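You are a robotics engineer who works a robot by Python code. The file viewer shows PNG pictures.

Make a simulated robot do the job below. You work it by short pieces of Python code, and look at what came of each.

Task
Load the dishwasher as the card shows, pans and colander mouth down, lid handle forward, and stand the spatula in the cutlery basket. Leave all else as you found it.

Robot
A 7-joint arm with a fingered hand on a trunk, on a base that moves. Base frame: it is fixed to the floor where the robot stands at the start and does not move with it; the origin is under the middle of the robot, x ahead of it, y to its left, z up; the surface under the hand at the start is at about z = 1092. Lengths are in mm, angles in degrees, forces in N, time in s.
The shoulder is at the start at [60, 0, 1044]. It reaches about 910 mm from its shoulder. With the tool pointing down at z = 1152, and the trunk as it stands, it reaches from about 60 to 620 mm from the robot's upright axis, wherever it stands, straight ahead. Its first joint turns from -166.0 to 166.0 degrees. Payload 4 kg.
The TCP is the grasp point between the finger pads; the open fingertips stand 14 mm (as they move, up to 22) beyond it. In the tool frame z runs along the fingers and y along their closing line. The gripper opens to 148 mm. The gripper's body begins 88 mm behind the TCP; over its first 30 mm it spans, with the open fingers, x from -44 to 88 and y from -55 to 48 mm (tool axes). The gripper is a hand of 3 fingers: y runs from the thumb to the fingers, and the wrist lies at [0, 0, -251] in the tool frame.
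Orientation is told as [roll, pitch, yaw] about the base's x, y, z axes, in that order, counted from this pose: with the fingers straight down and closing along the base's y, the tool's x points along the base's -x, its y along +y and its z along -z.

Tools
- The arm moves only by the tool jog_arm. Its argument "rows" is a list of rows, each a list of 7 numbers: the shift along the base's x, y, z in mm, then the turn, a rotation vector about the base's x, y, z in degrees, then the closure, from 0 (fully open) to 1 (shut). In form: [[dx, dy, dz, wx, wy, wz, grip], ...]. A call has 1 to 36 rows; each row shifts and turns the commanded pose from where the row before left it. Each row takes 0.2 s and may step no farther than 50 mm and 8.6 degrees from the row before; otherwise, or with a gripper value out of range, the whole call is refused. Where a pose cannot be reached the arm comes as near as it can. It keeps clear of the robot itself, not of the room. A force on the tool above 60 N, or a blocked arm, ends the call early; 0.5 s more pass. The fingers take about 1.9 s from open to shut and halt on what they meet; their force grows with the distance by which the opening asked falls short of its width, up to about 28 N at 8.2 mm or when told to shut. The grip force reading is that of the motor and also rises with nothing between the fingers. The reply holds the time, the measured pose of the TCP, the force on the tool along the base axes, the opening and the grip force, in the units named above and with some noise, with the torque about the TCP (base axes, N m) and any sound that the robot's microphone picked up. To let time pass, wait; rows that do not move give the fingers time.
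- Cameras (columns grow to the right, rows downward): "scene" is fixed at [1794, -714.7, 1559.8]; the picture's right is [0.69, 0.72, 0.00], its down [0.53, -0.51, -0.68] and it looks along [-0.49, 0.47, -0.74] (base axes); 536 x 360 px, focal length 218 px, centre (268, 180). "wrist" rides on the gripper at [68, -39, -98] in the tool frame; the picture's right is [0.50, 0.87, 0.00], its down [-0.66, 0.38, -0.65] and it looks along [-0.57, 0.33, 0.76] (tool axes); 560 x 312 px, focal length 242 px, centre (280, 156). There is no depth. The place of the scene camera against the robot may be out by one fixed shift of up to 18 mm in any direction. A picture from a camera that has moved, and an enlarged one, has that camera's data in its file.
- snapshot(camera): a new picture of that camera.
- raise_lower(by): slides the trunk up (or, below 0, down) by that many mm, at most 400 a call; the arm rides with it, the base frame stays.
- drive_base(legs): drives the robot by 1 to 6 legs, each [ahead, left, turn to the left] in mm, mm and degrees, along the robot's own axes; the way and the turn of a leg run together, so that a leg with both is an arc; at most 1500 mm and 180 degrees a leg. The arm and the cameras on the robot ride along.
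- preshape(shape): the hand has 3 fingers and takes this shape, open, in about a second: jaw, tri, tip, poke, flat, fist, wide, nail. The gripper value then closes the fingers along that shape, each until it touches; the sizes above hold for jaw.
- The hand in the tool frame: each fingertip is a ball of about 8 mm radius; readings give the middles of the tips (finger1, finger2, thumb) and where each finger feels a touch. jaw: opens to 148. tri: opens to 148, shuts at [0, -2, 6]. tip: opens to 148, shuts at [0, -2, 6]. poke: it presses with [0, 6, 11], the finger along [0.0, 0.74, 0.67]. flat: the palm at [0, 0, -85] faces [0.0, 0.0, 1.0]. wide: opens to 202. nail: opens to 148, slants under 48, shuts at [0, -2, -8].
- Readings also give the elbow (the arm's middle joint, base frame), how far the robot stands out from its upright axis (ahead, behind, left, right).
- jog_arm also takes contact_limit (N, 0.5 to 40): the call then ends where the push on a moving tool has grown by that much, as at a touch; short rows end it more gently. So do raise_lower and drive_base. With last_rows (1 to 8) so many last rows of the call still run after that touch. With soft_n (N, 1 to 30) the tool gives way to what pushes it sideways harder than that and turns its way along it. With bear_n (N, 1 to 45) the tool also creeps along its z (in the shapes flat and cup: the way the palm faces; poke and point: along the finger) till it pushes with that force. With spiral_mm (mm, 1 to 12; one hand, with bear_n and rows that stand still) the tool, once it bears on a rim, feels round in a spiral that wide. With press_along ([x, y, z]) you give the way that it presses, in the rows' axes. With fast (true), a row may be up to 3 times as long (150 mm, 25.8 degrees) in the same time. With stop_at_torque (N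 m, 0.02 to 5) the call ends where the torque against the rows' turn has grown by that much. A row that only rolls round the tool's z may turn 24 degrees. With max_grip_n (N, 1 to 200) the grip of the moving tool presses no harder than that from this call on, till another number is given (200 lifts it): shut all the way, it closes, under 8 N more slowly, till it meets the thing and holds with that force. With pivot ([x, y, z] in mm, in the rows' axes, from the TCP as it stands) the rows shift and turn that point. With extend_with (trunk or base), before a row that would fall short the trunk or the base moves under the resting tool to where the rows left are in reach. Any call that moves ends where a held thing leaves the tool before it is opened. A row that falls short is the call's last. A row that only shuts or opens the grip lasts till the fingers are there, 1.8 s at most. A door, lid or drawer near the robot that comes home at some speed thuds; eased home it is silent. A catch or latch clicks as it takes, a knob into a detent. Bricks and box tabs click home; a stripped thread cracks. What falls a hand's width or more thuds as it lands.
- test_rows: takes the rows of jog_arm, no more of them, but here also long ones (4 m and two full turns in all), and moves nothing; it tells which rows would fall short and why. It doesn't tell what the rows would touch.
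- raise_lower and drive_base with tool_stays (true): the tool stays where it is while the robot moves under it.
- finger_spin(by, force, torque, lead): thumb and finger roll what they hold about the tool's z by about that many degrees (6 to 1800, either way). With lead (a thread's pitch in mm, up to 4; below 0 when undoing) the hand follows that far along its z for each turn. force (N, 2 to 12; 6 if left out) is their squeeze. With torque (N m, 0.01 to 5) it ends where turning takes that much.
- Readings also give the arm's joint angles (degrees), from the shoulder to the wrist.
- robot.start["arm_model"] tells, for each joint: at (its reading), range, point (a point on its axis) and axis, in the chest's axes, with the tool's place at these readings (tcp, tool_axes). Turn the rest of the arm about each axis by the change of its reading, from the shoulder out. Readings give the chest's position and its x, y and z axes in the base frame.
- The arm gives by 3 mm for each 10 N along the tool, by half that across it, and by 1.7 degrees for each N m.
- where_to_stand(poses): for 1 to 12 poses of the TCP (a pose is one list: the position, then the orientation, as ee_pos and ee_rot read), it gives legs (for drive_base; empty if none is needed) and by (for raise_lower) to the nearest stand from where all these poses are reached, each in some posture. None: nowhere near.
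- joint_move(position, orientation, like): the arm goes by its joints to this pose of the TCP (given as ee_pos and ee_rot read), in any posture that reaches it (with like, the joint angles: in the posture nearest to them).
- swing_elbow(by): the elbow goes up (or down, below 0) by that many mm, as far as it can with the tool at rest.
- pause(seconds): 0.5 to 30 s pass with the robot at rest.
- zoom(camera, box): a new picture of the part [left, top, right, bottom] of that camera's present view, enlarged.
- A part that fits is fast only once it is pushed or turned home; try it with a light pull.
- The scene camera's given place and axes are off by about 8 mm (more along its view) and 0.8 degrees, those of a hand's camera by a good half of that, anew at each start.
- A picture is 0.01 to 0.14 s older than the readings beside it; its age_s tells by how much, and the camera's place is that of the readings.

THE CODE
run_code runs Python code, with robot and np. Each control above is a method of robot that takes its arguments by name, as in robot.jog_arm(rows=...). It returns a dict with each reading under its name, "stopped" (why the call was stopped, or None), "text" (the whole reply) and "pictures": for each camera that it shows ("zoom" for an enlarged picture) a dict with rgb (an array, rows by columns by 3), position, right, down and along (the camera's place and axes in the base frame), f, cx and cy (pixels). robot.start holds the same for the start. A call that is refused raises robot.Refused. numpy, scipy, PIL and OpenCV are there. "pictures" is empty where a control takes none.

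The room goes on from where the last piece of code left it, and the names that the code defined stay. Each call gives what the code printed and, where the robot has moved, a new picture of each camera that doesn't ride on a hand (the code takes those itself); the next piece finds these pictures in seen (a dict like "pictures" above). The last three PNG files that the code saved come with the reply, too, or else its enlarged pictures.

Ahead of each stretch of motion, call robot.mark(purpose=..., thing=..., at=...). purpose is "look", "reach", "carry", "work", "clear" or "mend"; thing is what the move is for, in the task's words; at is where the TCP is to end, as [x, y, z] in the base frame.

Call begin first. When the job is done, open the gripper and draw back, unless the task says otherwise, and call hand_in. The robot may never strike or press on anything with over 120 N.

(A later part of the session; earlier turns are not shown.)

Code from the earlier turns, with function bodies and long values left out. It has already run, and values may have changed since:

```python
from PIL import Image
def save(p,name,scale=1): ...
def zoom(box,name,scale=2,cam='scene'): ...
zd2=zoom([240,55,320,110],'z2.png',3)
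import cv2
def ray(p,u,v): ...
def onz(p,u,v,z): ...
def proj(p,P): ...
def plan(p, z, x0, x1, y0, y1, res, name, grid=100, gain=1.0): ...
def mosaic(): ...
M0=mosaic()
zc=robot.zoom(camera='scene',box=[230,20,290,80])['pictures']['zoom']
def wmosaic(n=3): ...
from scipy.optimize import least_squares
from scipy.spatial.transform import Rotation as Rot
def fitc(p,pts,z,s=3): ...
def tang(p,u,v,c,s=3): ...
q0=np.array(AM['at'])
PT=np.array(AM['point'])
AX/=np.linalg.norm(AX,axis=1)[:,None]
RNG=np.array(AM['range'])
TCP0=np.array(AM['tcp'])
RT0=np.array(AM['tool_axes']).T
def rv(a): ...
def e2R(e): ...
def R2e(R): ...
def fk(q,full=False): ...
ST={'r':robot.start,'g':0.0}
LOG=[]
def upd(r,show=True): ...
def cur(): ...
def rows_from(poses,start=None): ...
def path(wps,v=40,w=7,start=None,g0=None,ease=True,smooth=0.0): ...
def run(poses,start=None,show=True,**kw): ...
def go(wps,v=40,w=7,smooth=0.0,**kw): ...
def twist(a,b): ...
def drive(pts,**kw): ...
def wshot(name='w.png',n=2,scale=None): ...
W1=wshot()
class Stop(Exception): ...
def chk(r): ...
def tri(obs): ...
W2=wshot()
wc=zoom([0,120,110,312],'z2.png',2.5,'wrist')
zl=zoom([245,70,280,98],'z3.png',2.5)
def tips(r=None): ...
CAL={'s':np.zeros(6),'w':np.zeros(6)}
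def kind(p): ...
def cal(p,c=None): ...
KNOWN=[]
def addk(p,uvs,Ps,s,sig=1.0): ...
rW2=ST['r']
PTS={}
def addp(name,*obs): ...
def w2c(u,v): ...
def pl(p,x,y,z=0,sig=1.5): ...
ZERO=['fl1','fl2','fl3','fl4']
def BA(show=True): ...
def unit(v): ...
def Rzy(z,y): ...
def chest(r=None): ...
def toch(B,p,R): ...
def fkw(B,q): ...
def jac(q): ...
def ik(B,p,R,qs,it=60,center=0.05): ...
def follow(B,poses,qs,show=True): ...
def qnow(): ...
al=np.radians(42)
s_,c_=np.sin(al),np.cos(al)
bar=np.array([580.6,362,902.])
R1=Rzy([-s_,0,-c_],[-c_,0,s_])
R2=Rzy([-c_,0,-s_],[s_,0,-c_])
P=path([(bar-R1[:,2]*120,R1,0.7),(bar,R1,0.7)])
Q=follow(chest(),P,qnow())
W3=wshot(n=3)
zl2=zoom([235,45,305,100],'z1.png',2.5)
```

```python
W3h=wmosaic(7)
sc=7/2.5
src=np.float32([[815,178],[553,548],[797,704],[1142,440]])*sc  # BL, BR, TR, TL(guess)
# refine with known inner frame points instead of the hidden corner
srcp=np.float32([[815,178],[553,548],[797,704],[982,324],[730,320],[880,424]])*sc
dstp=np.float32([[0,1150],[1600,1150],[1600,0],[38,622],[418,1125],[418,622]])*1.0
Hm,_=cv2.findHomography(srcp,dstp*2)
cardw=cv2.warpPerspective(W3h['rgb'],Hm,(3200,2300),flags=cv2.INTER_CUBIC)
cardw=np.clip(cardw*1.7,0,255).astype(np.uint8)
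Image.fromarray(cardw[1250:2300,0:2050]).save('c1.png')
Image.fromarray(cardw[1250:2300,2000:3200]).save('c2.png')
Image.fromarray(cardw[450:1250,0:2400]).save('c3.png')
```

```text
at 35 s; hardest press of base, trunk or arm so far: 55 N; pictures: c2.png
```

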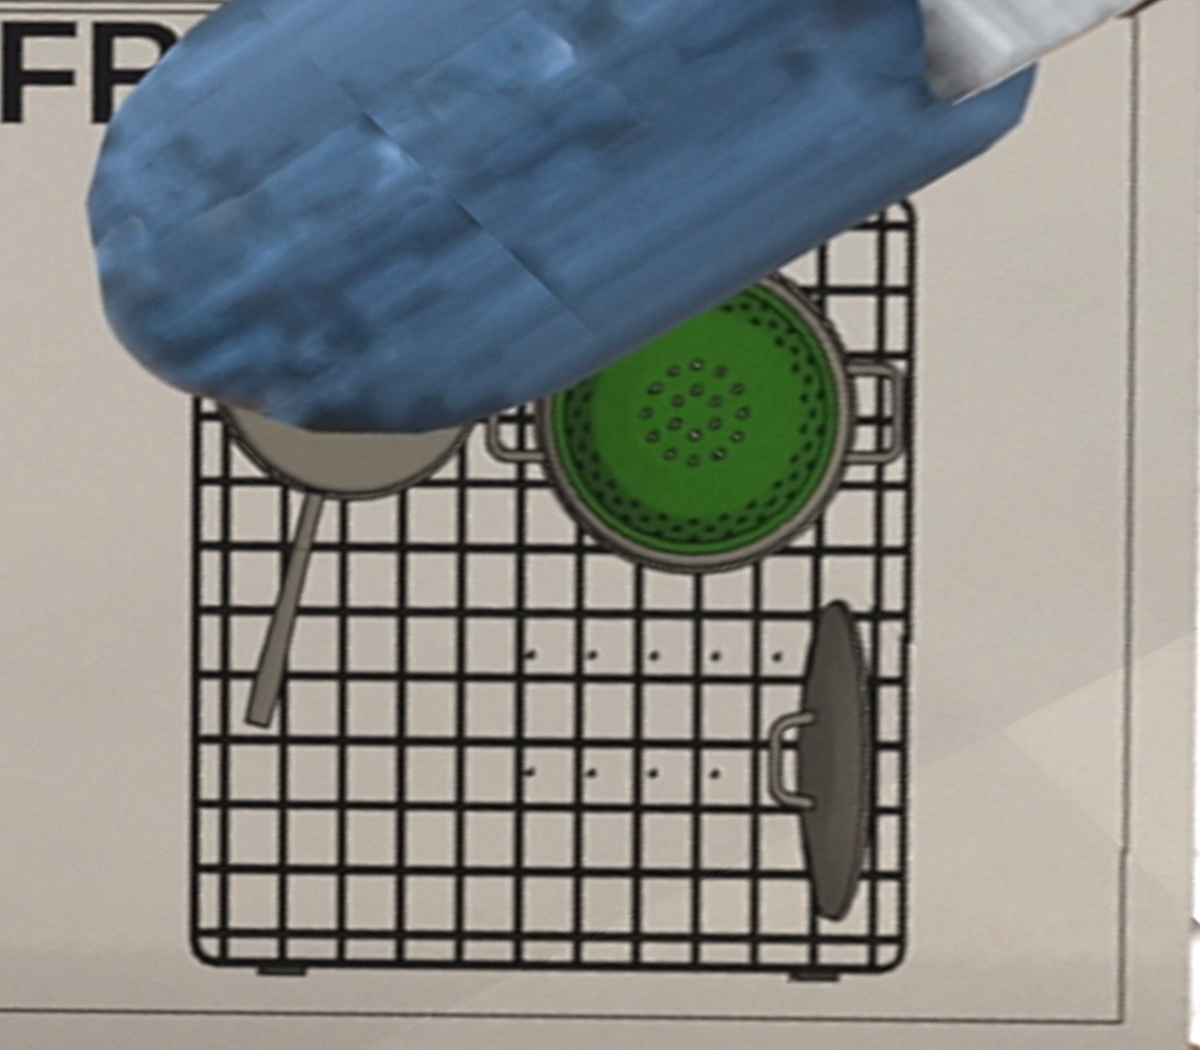

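```python
Image.fromarray(cardw[1250:2300,0:2050]).resize((1500,768),Image.LANCZOS).save('c1.png')
Image.fromarray(cardw[450:1250,800:2400]).resize((1500,750),Image.LANCZOS).save('c3.png')
wh=zoom([230,5,330,100],'z1.png',2.5,'wrist')
```

```text
at 35 s; hardest press of base, trunk or arm so far: 55 N; pictures: c1.png, c3.png, z1.png
```

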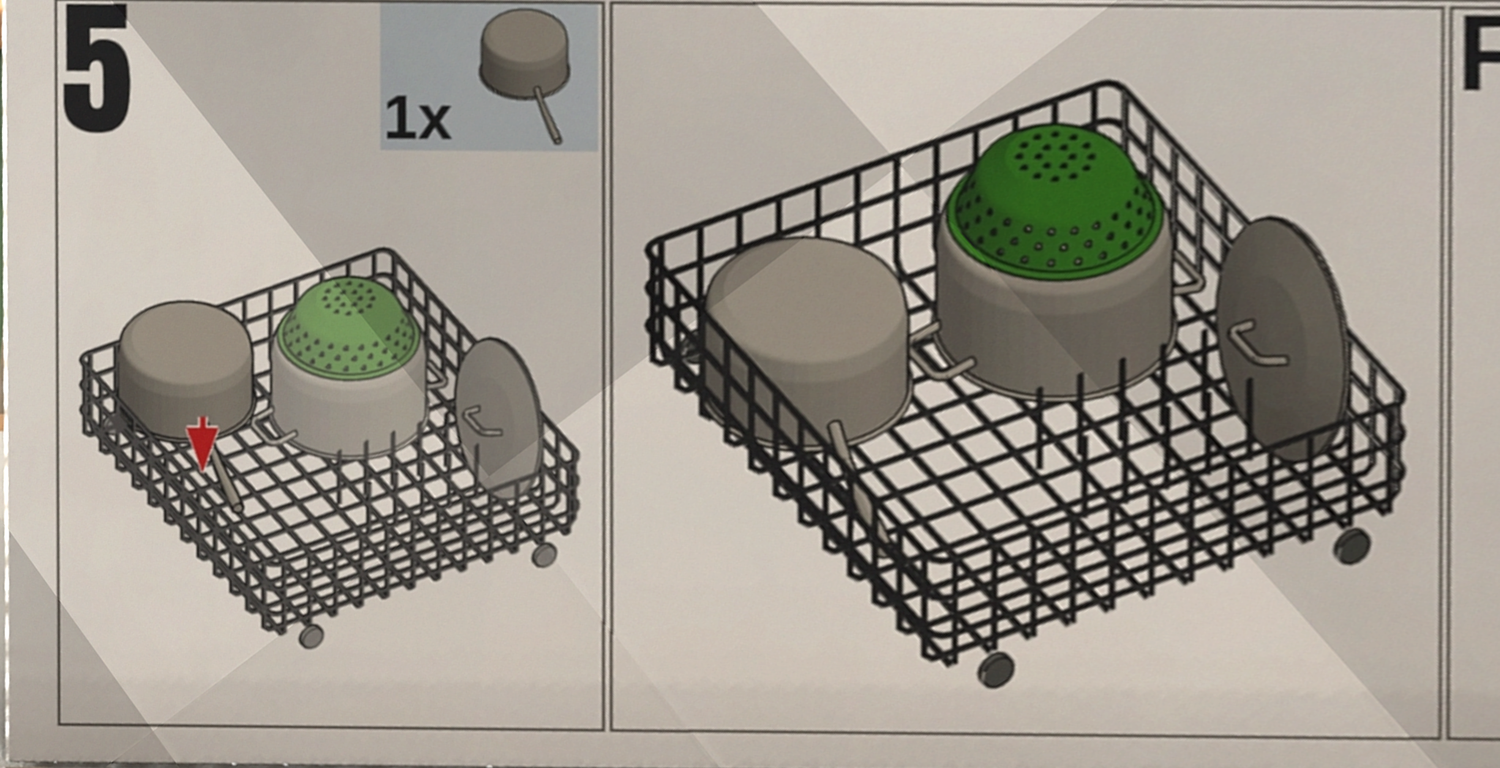

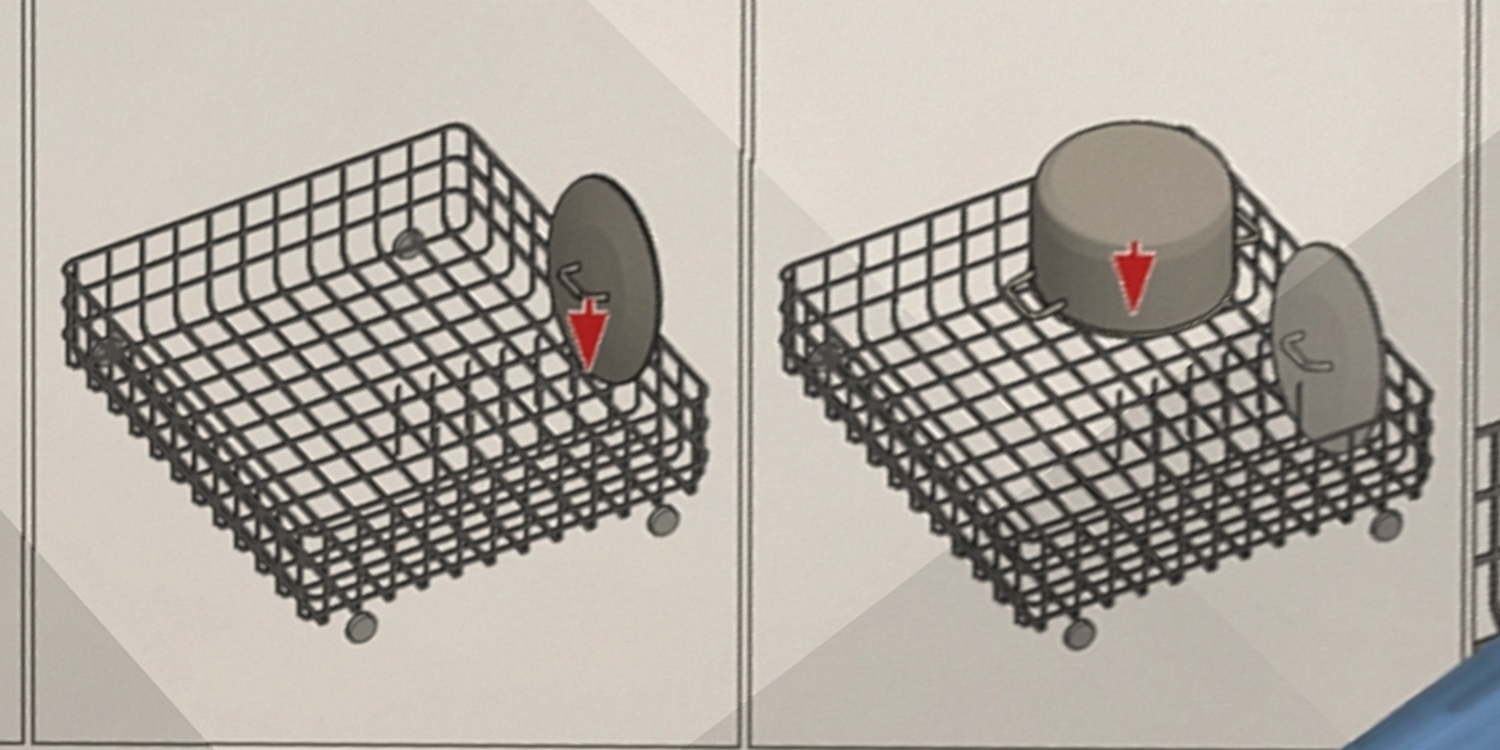

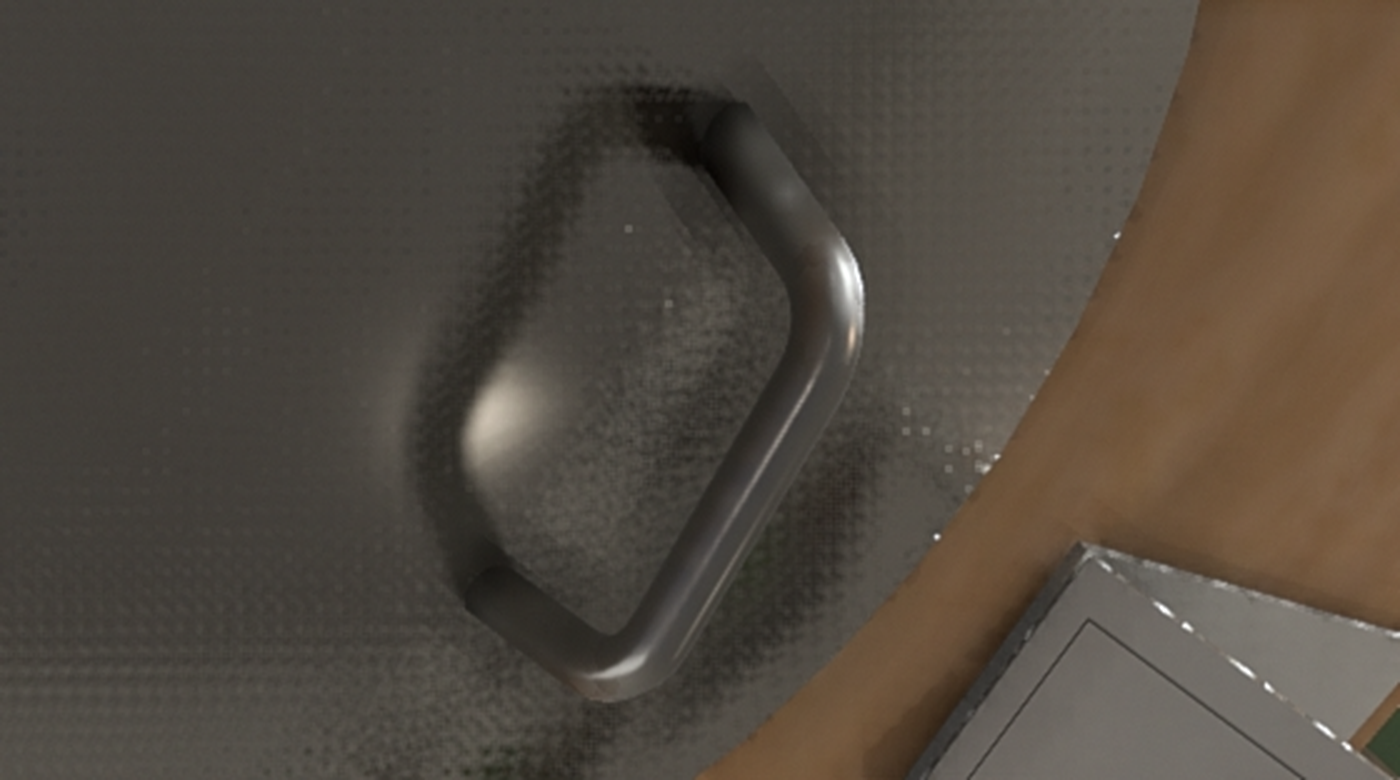

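```python
PTS['lid_h1']=[];PTS['lid_h2']=[]
addp('lid_h1',(zl,466,314,2.5,3),(wc,719,299,2.5,1.5),(W1,50,327,1.25,2.0),(wh,828,305,2.5,6))
addp('lid_h2',(zl,618,246,2.5,3),(wc,657,262,2.5,1.5),(wh,622,668,2.5,6))
addp('lid_f1',(zl,446,430,2.5,2),(wh,728,128,2.5,4))
addp('lid_f2',(zl,638,350,2.5,3),(wh,490,592,2.5,4),(wc,662,222,2.5,2))
addp('spat_c',(W3,398,343,1/1.2,5))
PTS['spat_c'].pop()
addp('spat_c2',(zl,978,311,2.5,3),(W3,522,339,1/1.2,2))
addp('card_br',(zc,1253,793,3,2),(W3,553,548,1/1.2,2))
addp('card_tr',(W3,797,704,1/1.2,2))
rW3=ST['r']
addk(zl2,[(478,352),(704,535)],tips(rW3)[[0,2]],2.5,2.0)
X=BA()
lidrim=[(362,60),(362,130),(372,175),(450,282),(530,309),(620,292),(700,247),(790,150),(840,50)]
for z in (860,865,870): print(z,fitc(cal(W3),lidrim,z,s=1/1.2),fitc(cal(zl),[(1016,440),(950,335),(800,275),(450,252),(330,272),(900,585),(700,645),(520,652)],z,s=2.5))
print(rW3['fingertips'])
```

```text
cost 17.771021191056164 [ 8.78 -3.68 -0.37  0.26  0.14 -0.6 ] [-2.32 -6.21 -2.72  0.07  0.34  0.05]
bk_bl [1513.1  -53.2  320.1] [0.1, 0.0]
bk_br [1514.2   28.3  319.8] [0.2, 0.1]
bk_fr [1707.8   29.1  322.2] [0.3, 0.1]
bk_fl [1710.9  -51.9  320.3] [0.5, 0.3]
spat_end [633.7 792.1 860.1] [1.6, 2.0]
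card_tr [ 282.7  803.8 1123.4] [0.3, 0.5, 1.0]
lid_h1 [579.  339.4 901.3] [0.4, 1.8, 0.4, 0.6]
lid_h2 [578.8 386.1 902.9] [0.4, 0.3, 0.3]
spat_c [649.  491.  860.7] [0.6, 0.8]
pot_h1 [ 925.2   40.9 1025.6] [0.8, 0.2]
tab_fr [698.5 829.  858.3] [0.0, 0.0]
fl1 [1955.4  839.9    0.1] [0.1, 0.4]
fl2 [2120.5  840.3    0. ] [0.1, 0.3]
fl3 [1372.7 1917.8    0.1] [0.5, 0.4]
fl4 [1786.5 1919.9    0. ] [0.2, 0.3]
lid_f1 [576.  334.1 875.7] [0.3, 0.3]
lid_f2 [576.5 394.1 876.9] [0.5, 0.4, 0.7]
spat_c2 [579.1 501.7 856.8] [0.4, 0.2]
card_br [446.  782.6 873.2] [1.2, 0.5]
[1.0, 1.6, 0.8, 0.3, 1.5, 1.2, 2.1, 3.2]
860 (array([572.6, 366.4]), np.float64(220.3), np.float64(0.4)) (array([569.7, 372.4]), np.float64(218.2), np.float64(0.91))
865 (array([577.8, 364.4]), np.float64(214.2), np.float64(0.39)) (array([578.4, 364.7]), np.float64(216.6), np.float64(0.9))
870 (array([583.1, 362.3]), np.float64(208.2), np.float64(0.38)) (array([587.2, 357. ]), np.float64(215.1), np.float64(0.9))
[[54.5, 32.5, 6.4], [-55.4, 32.1, 6.3], [-0.1, -64.5, 6.3]]
at 35 s; hardest press of base, trunk or arm so far: 55 N; pictures: none, as the robot has not moved
```

```python
bar=np.array([578.5,363.5,903.])
al=np.radians(38); s_,c_=np.sin(al),np.cos(al)
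R1=Rzy([-s_,0,-c_],[-c_,0,s_])
gp=bar-R1@[0,-5,4]
chk(go([(gp-R1[:,2]*22,R1,0.78)],v=22))
print(ST['r']['fingertips'])
def mark_pts(p,Ps,name,scale,col=(255,255,0),rad=4):
    im=np.array(Image.fromarray(np.asarray(p['rgb']).astype(np.uint8)).resize((int(p['rgb'].shape[1]*scale),int(p['rgb'].shape[0]*scale)),Image.LANCZOS))
    for P in np.atleast_2d(Ps):
        q=cal(p)
        if (np.asarray(P)-q['position'])@q['along']<=1: continue
        u,v=proj(q,P)*scale
        if abs(u)<1e4 and abs(v)<1e4: cv2.circle(im,(int(u),int(v)),rad,col,1)
    Image.fromarray(im).save(name)
W4=wmosaic(2)
mark_pts(W4,np.r_[tips(),[bar+[0,d,0] for d in (-20,-10,0,10,20)]],'w.png',1.25)
zl3=robot.zoom(camera='scene',box=[245,60,290,96])['pictures']['zoom']
mark_pts(zl3,np.r_[tips(),[bar+[0,d,0] for d in (-20,-10,0,10,20)]],'z1.png',2.5)
```

```text
t 36.9 stop None pos [591.7, 361.0, 925.7] rot [37.9, 0.0, 89.8] F [-0.9, 0.1, -0.2] M [-0.01, 0.0, -0.02] open 35.8 gf 7.5
   q [-15.1, 57.3, -29.0, 57.4, 5.8, 36.0, 31.3] base [1317.4, 707.6, -151.0] chest z 1045.0 out [840.0, 347.0, 340.0, 311.0]
   extra {"joints allow a turn about the tool's z of": [160.0, -230.0], 'hardest press of base, trunk or arm so far': '55 N', 'stops so far': 2}
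[[17.7, 10.1, 4.6], [-18.3, 9.7, 4.5], [0.3, -26.1, 5.0]]
at 37 s; hardest press of base, trunk or arm so far: 55 N; pictures: scene, w.png, z1.png
```

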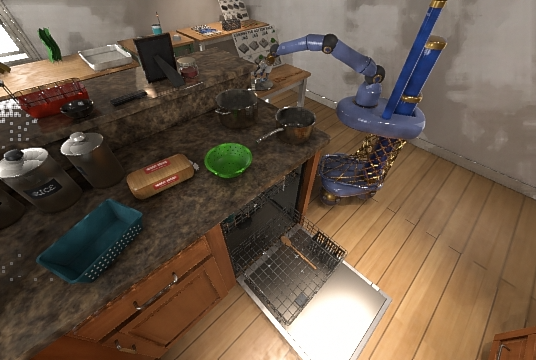

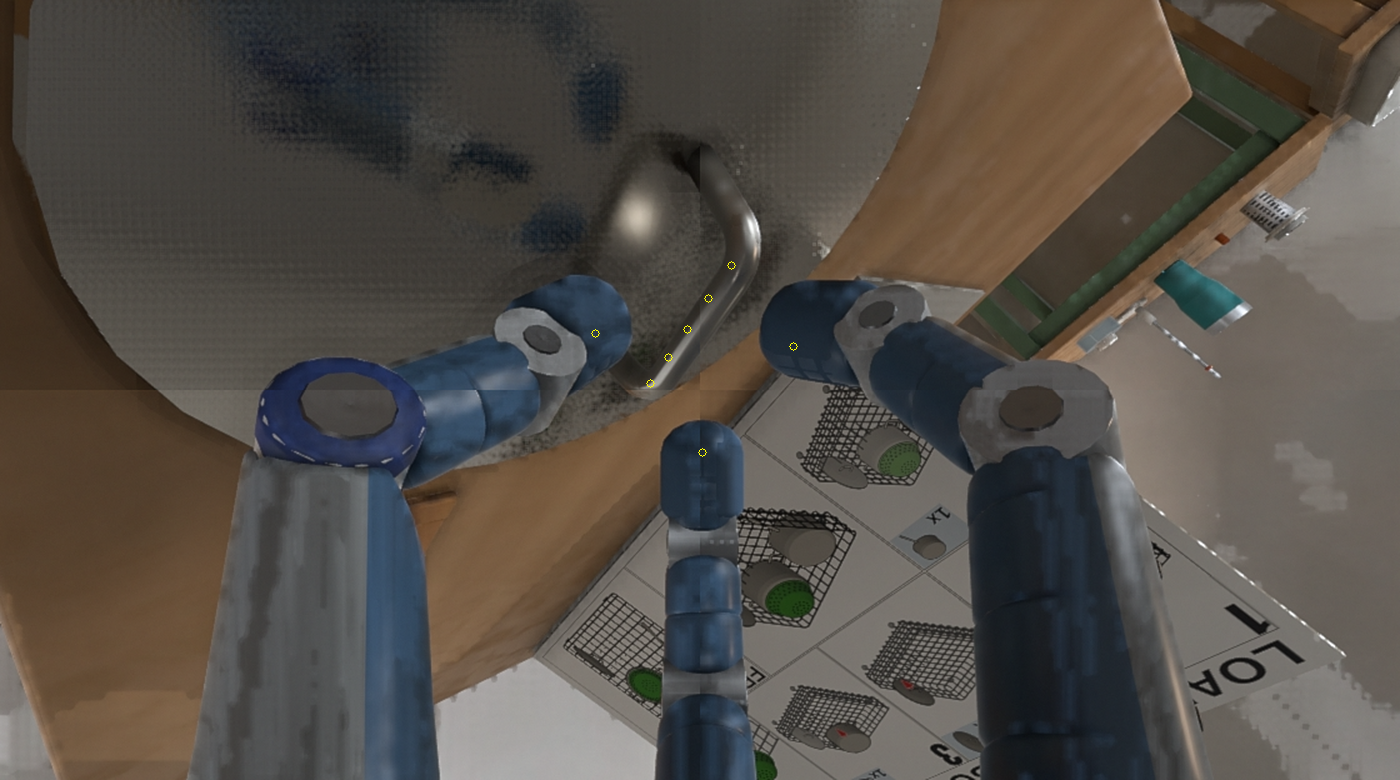

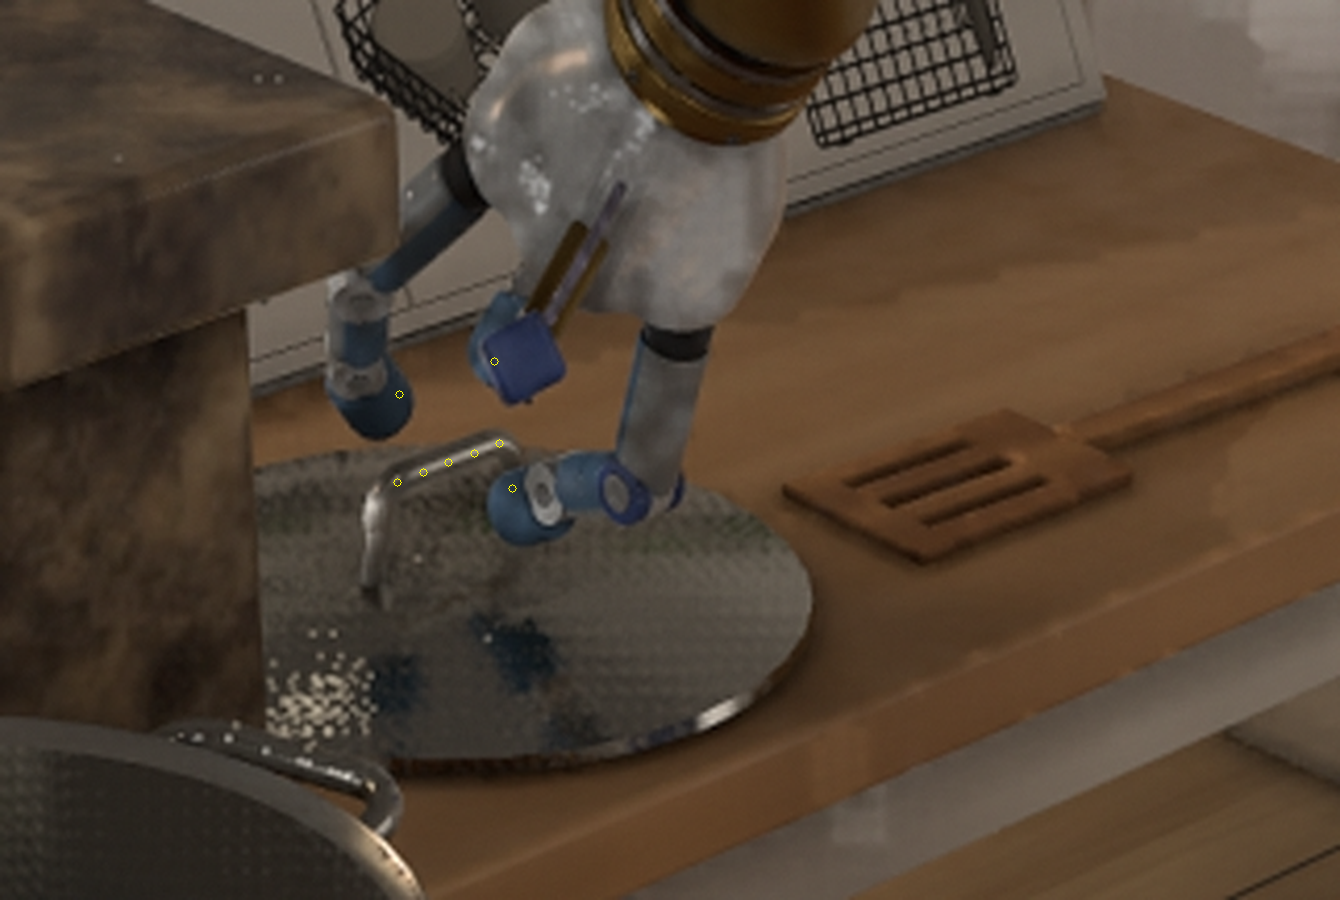

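```python
r=go([(gp,R1,0.78)],v=8,contact_limit=6)
if not r['stopped']:
    r=upd(robot.jog_arm(rows=[[0,0,0,0,0,0,1.0]])); ST['g']=1.0
print(r['text'])
W5=wmosaic(2)
mark_pts(W5,np.r_[tips(),[bar+[0,d,0] for d in (-20,-10,0,10,20)]],'w.png',1.25)
zl3=robot.zoom(camera='scene',box=[245,60,290,96])['pictures']['zoom']
mark_pts(zl3,np.r_[tips(),[bar+[0,d,0] for d in (-20,-10,0,10,20)]],'z1.png',2.5)
```

```text
t 38.4 stop None pos [575.3, 364.0, 909.0] rot [37.9, 0.0, 90.4] F [0.2, 0.1, -0.3] M [0.04, 0.0, -0.01] open 31.4 gf 0.0
   q [-12.6, 60.7, -27.8, 53.0, 6.3, 36.3, 30.3] base [1317.4, 707.6, -151.0] chest z 1045.0 out [854.0, 347.0, 340.0, 311.0]
   extra {"joints allow a turn about the tool's z of": [160.0, -230.0], 'hardest press of base, trunk or arm so far': '55 N', 'stops so far': 2}
t 40.5 stop None pos [576.4, 364.0, 909.6] rot [38.0, 0.0, 90.3] F [0.1, 0.5, -0.2] M [0.0, 0.04, 0.01] open 6.3 gf 0.1
   q [-12.8, 60.5, -27.9, 53.6, 6.3, 35.9, 30.4] base [1317.4, 707.6, -151.0] chest z 1045.0 out [839.0, 347.0, 339.0, 311.0]
   extra {'mean force': [0.0, -0.05, 0.08], "joints allow a turn about the tool's z of": [160.0, -230.0], 'hardest press of base, trunk or arm so far': '55 N', 'stops so far': 2}
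time_s: 40.5
ee_pos: [576.4, 364.0, 909.6]
ee_rot: [38.0, 0.0, 90.3]
wrist_force: [0.1, 0.5, -0.2]
mean force: [0.0, -0.05, 0.08]
moment: [0.0, 0.04, 0.01]
opening: 6.3
grip_force: 0.1
shape: jaw
fingertips: [[4.0, 0.5, 3.9], [-6.3, 1.0, 3.5], [0.0, -8.0, 3.9]]
joint angles: [-12.8, 60.5, -27.9, 53.6, 6.3, 35.9, 30.4]
elbow: [1025.3, 478.9, 1184.5]
joints allow a turn about the tool's z of: [160.0, -230.0]
trunk travel left (down, up): [-479.0, 111.0]
robot x, y, heading: [1317.4, 707.6, -151.0]
stands out: [839.0, 347.0, 339.0, 311.0]
chest position: [1318.3, 704.2, 1045.0]
chest axes: [[-0.8726, -0.4884, -0.0004], [0.4884, -0.8726, 0.0], [-0.0004, -0.0002, 1.0]]
hardest press of base, trunk or arm so far: 55 N
stops so far: 2
at 40 s; hardest press of base, trunk or arm so far: 55 N; pictures: scene, w.png, z1.png
```

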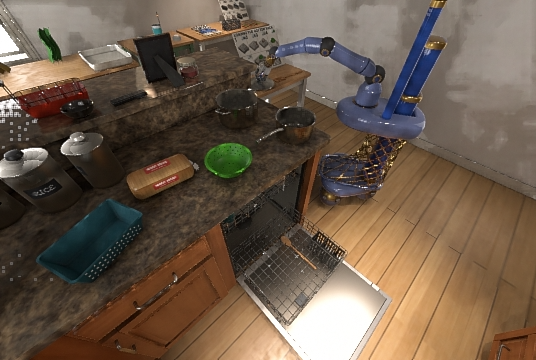

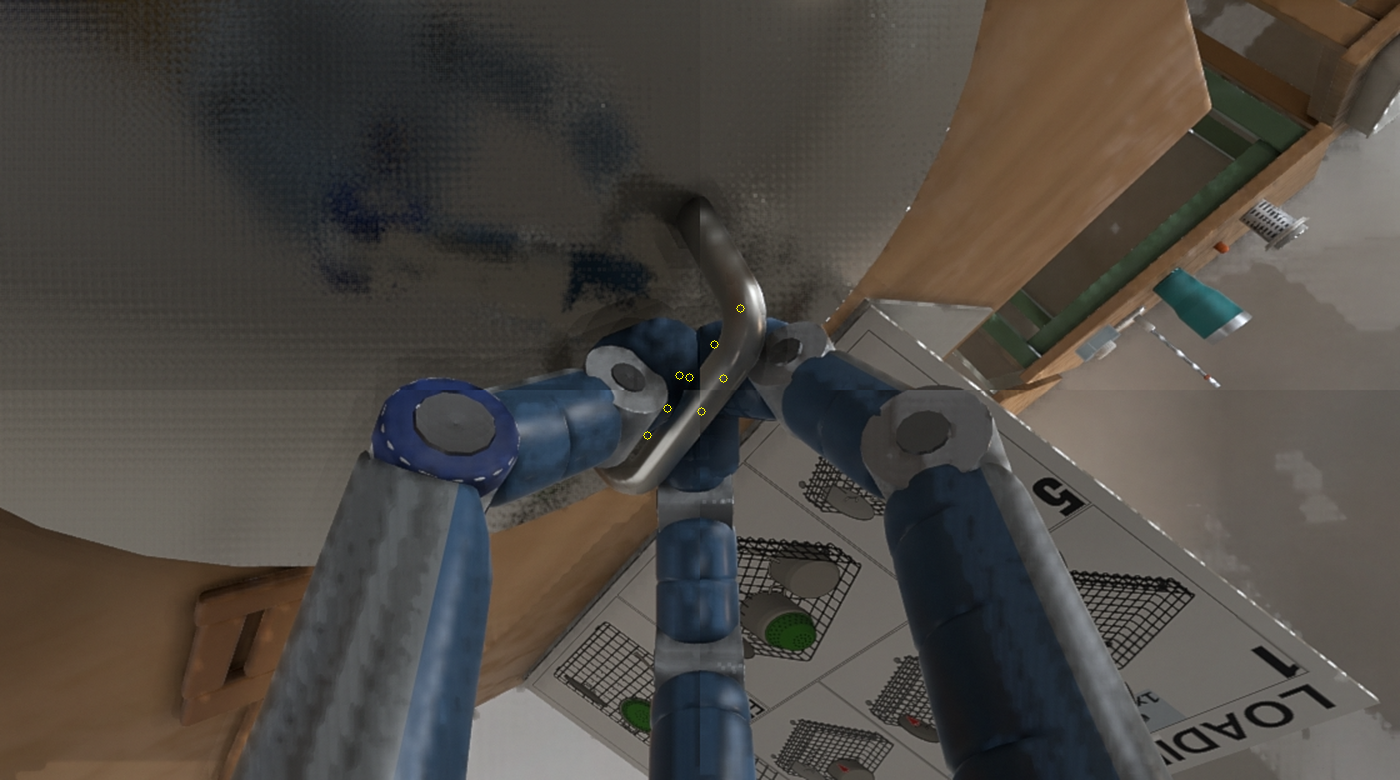

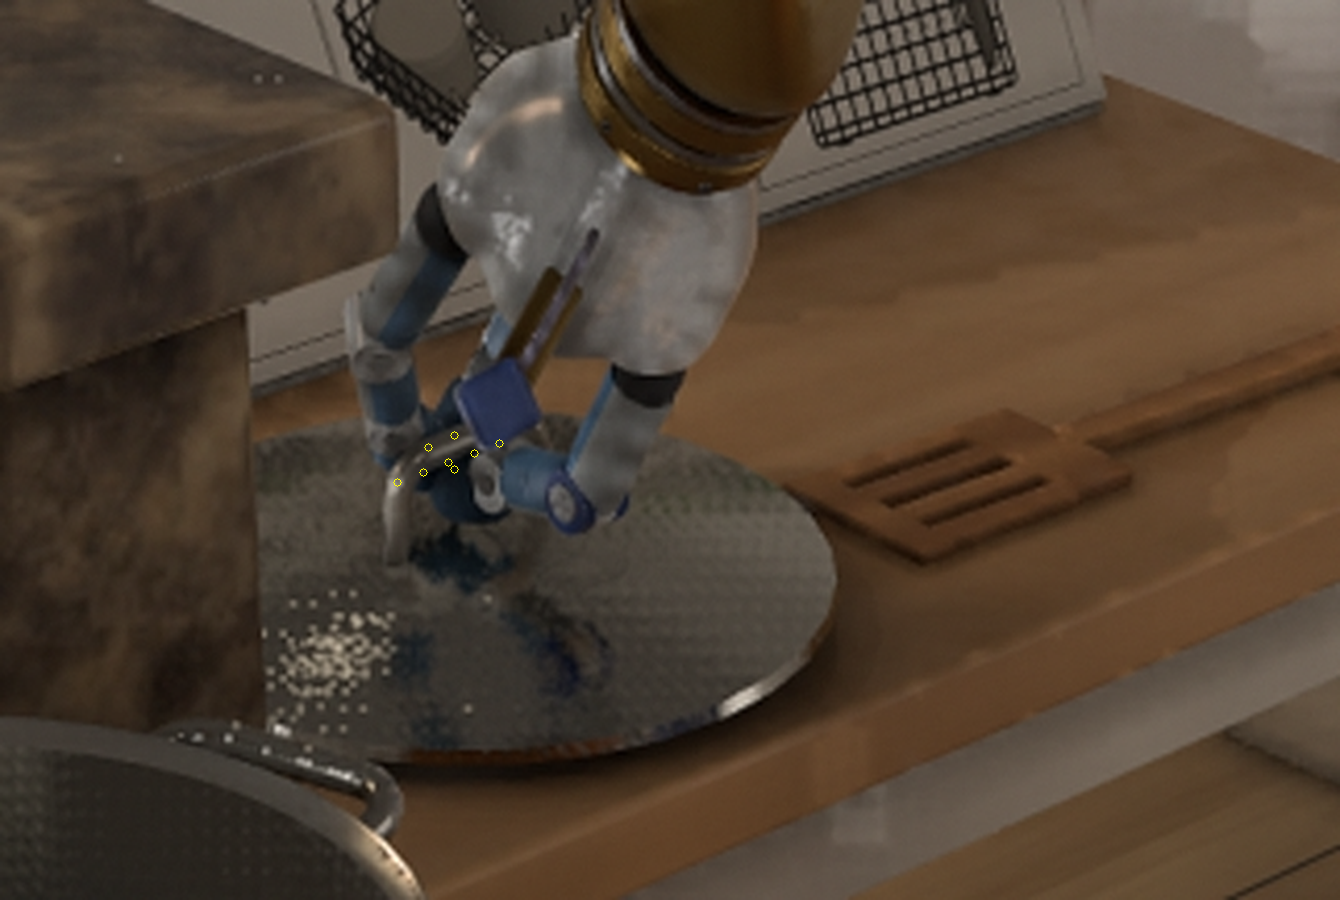

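```python
W5=wmosaic(3)
mark_pts(W5,np.r_[tips(),[bar+[0,d,0] for d in (-20,-10,0,10,20)]],'w.png',0.83)
zl3=robot.zoom(camera='scene',box=[245,60,290,96])['pictures']['zoom']
save(zl3,'z1.png',2.5)
wz=zoom([215,70,365,220],'z2.png',2.5,'wrist')
print(robot.snapshot(camera='scene')['text'])
```

```text
taken
at 40 s; hardest press of base, trunk or arm so far: 55 N; pictures: w.png, z1.png, z2.png
```

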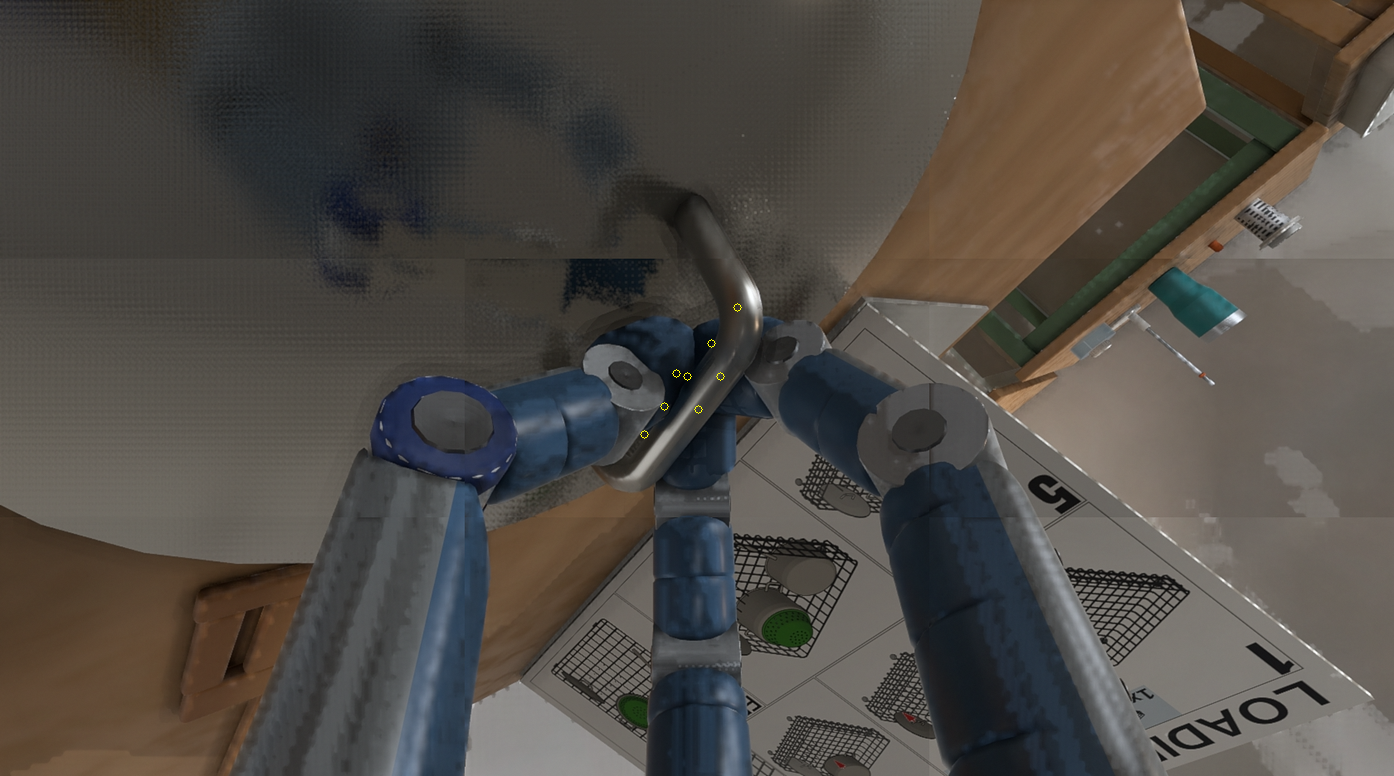

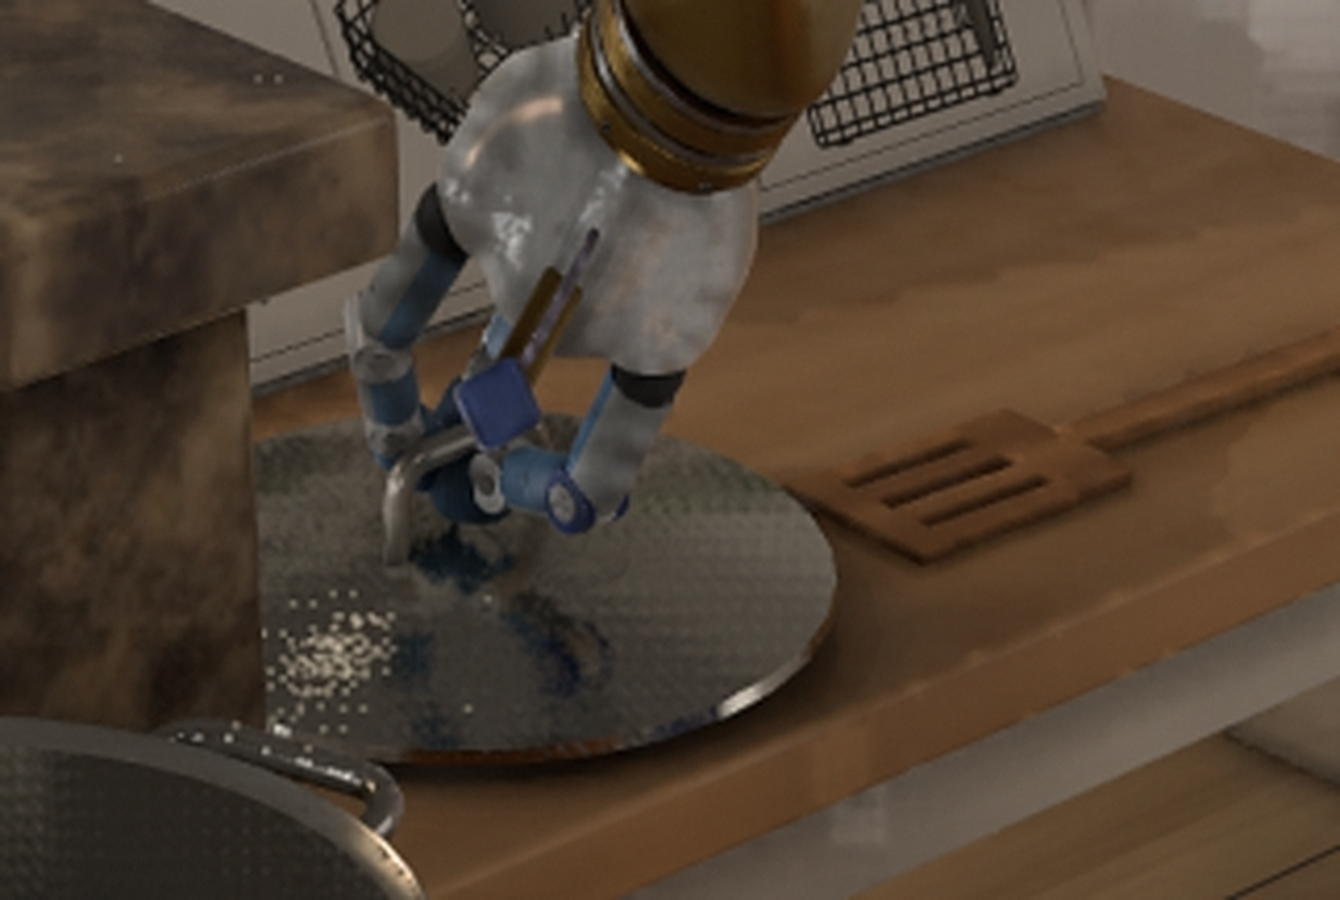

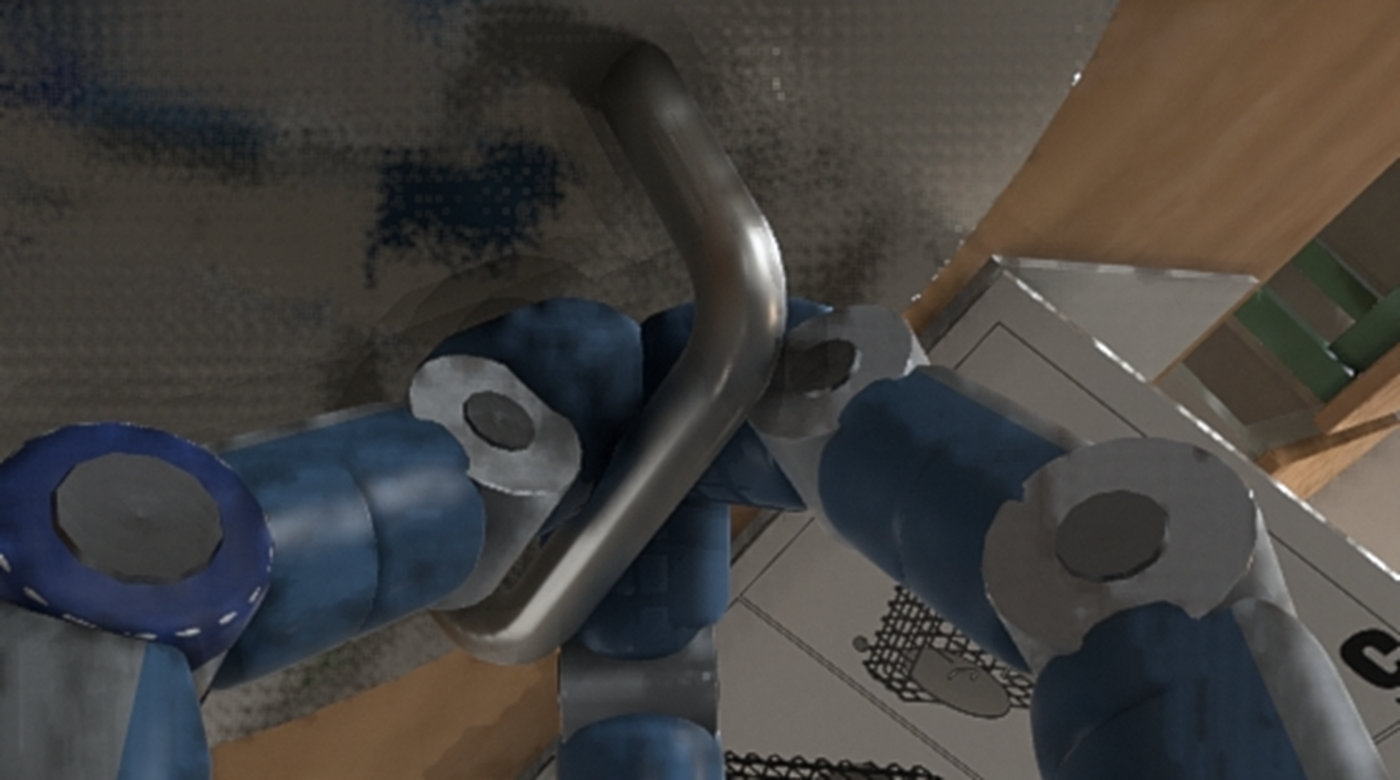

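```python
r=upd(robot.pause(seconds=0.6)); print(r['text'])
W5=wmosaic(2)
mark_pts(W5,np.r_[tips(),[bar+[0,d,0] for d in (-20,-10,0,10,20)]],'w.png',1.25)
zl3=robot.zoom(camera='scene',box=[245,60,290,96])['pictures']['zoom']
save(zl3,'z1.png',2.5)
```

```text
t 41.1 stop None pos [576.4, 364.0, 909.6] rot [38.0, 0.0, 90.3] F [-0.1, 0.0, 0.7] M [0.01, 0.03, -0.02] open 5.1 gf 27.8
   q [-12.8, 60.5, -27.9, 53.6, 6.3, 35.9, 30.4] base [1317.4, 707.6, -151.0] chest z 1045.0 out [838.0, 347.0, 339.0, 311.0]
   extra {'mean force': [0.07, -0.23, -1.51], 'hardest press of base, trunk or arm so far': '55 N', 'stops so far': 2}
time_s: 41.1
ee_pos: [576.4, 364.0, 909.6]
ee_rot: [38.0, 0.0, 90.3]
wrist_force: [-0.1, 0.0, 0.7]
mean force: [0.07, -0.23, -1.51]
moment: [0.01, 0.03, -0.02]
opening: 5.1
grip_force: 27.8
shape: jaw
fingertips: [[4.8, -0.6, 4.0], [-5.9, 0.0, 4.3], [0.0, -9.4, 3.9]]
joint angles: [-12.8, 60.5, -27.9, 53.6, 6.3, 35.9, 30.4]
elbow: [1025.3, 478.9, 1184.5]
trunk travel left (down, up): [-479.0, 111.0]
robot x, y, heading: [1317.4, 707.6, -151.0]
stands out: [838.0, 347.0, 339.0, 311.0]
chest position: [1318.4, 704.2, 1045.0]
chest axes: [[-0.8726, -0.4884, -0.0004], [0.4884, -0.8726, -0.0001], [-0.0003, -0.0002, 1.0]]
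hardest press of base, trunk or arm so far: 55 N
stops so far: 2
at 41 s; hardest press of base, trunk or arm so far: 55 N; pictures: scene, w.png, z1.png
```

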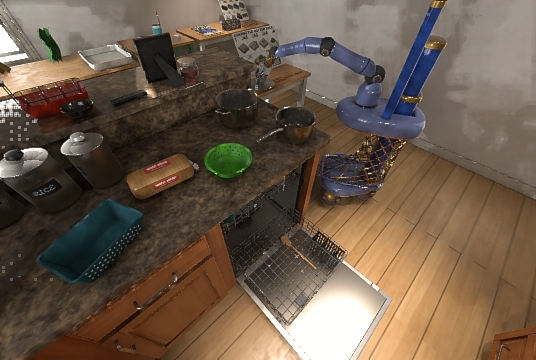

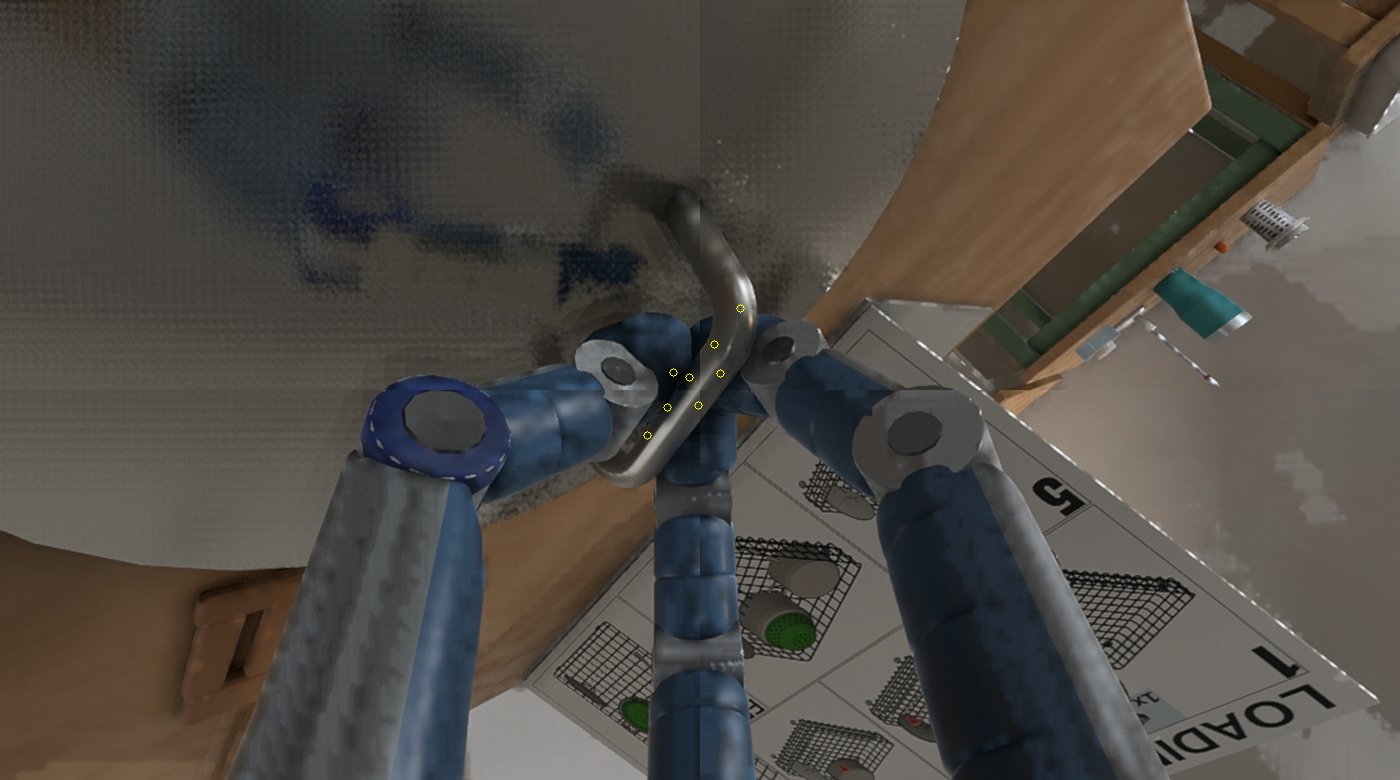

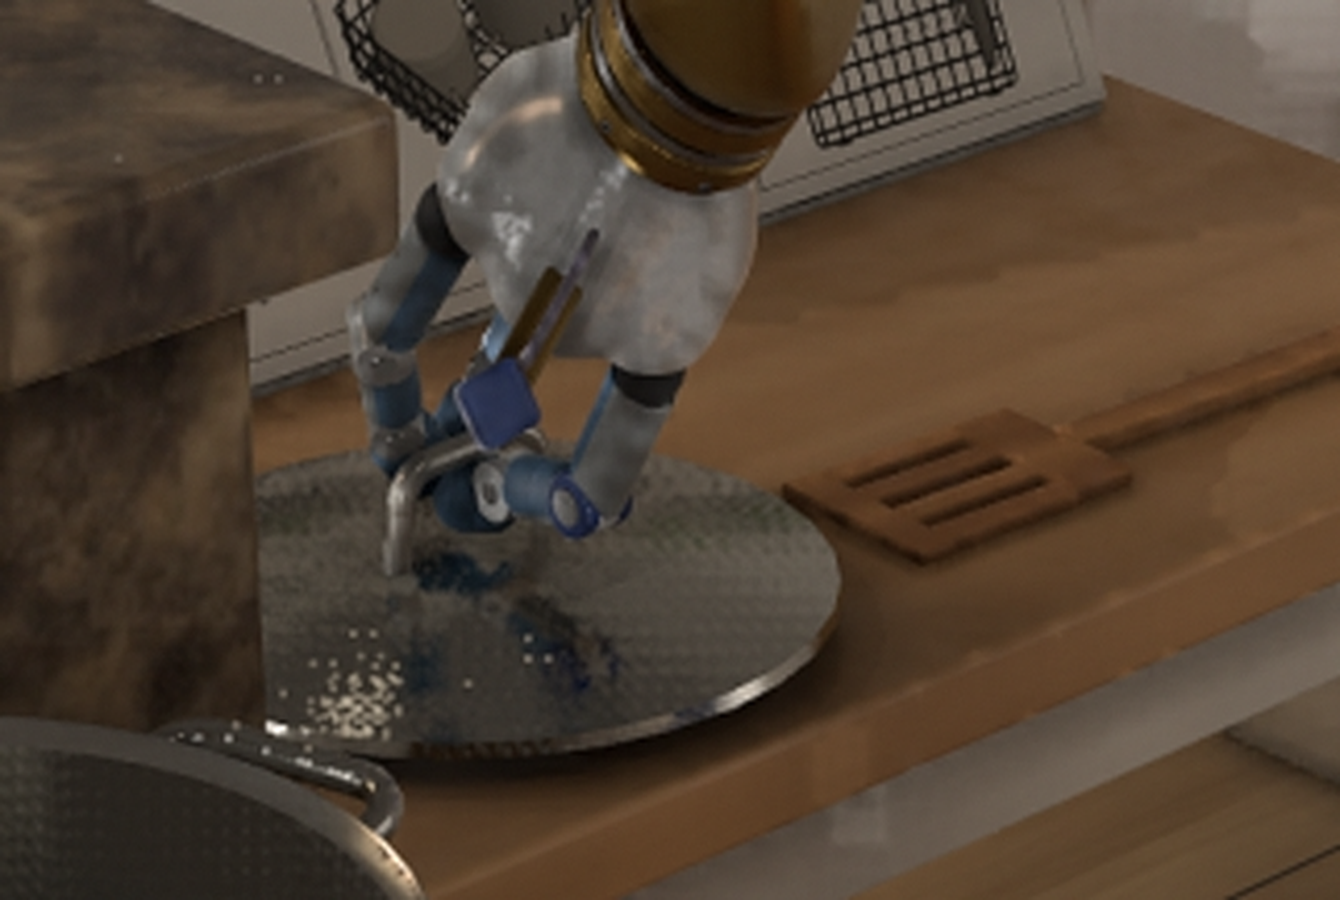

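```python
def totool(p,r):
    q=cal(p); P=np.array(r['ee_pos']); R=e2R(r['ee_rot'])
    o=dict(q); o.update(position=R.T@(q['position']-P),right=R.T@q['right'],down=R.T@q['down'],along=R.T@q['along']); return o
def onplane(p,u,v,n,d):
    o,dd=ray(p,u,v); n=np.asarray(n,float); return o+dd*(d-o@n)/(dd@n)
rW4=LOG[-4]; rW5=ST['r']; print(rW4['opening'])
for nm,p,r,s,pts in [('open',W2,rW2,1.25,[(230,402),(255,226)]),('.25',W3,rW3,1/1.2,[(178,405),(355,268)]),('.78',W4,rW4,1.25,[(348,405),(540,340)]),('shut',W5,rW5,1.25,[(445,420),(618,371)])]:
    t=totool(p,r); print(nm,t['position'].round(1),[onplane(t,u/s,v/s,[1,0,0],9.5).round(1) for u,v in pts],r['fingertips'][2])
def sideview(p,r,name=None):
    t=totool(p,r); ys=np.arange(-100,30,0.2); zs=np.arange(-70,40,0.2)
    Y,Z=np.meshgrid(ys,zs); uv=proj(t,np.stack([0*Y,Y,Z],-1)).astype(np.float32)
    im=cv2.remap(p['rgb'].astype(np.uint8),uv[...,0],uv[...,1],cv2.INTER_CUBIC); im=np.clip(im*1.6,0,255).astype(np.uint8)
    for y in range(-100,30,10): cv2.line(im,(int((y+100)*5),0),(int((y+100)*5),550),(0,200,200) if y else (255,0,0),1)
    for z in range(-70,40,10): cv2.line(im,(0,int((z+70)*5)),(650,int((z+70)*5)),(0,200,200) if z else (255,0,0),1)
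    f=r['fingertips'][2]; cv2.circle(im,(int((f[1]+100)*5),int((f[2]+70)*5)),4,(255,255,0),-1)
    return im
Image.fromarray(np.vstack([np.hstack([sideview(W2,rW2),sideview(W3,rW3)]),np.hstack([sideview(W4,rW4),sideview(W5,rW5)])])).save('p1.png')
```

```text
35.8
open [ 72.9 -45.5 -95.2] [array([  9.5, -67.5, -46.2]), array([  9.5, -80. , -16.4])] [0.4, -81.4, 6.0]
.25 [ 72.  -45.8 -96.2] [array([  9.5, -70.9, -50.2]), array([  9.5, -66.6, -18.5])] [-0.1, -64.5, 6.3]
.78 [ 71.8 -43.8 -94.2] [array([  9.5, -55.6, -41.1]), array([  9.5, -37. , -15.4])] [0.3, -26.1, 5.0]
shut [ 72.1 -45.2 -94.9] [array([  9.5, -46.5, -38.5]), array([  9.5, -24.6, -15.1])] [0.0, -9.4, 3.9]
at 41 s; hardest press of base, trunk or arm so far: 55 N; pictures: p1.png
```

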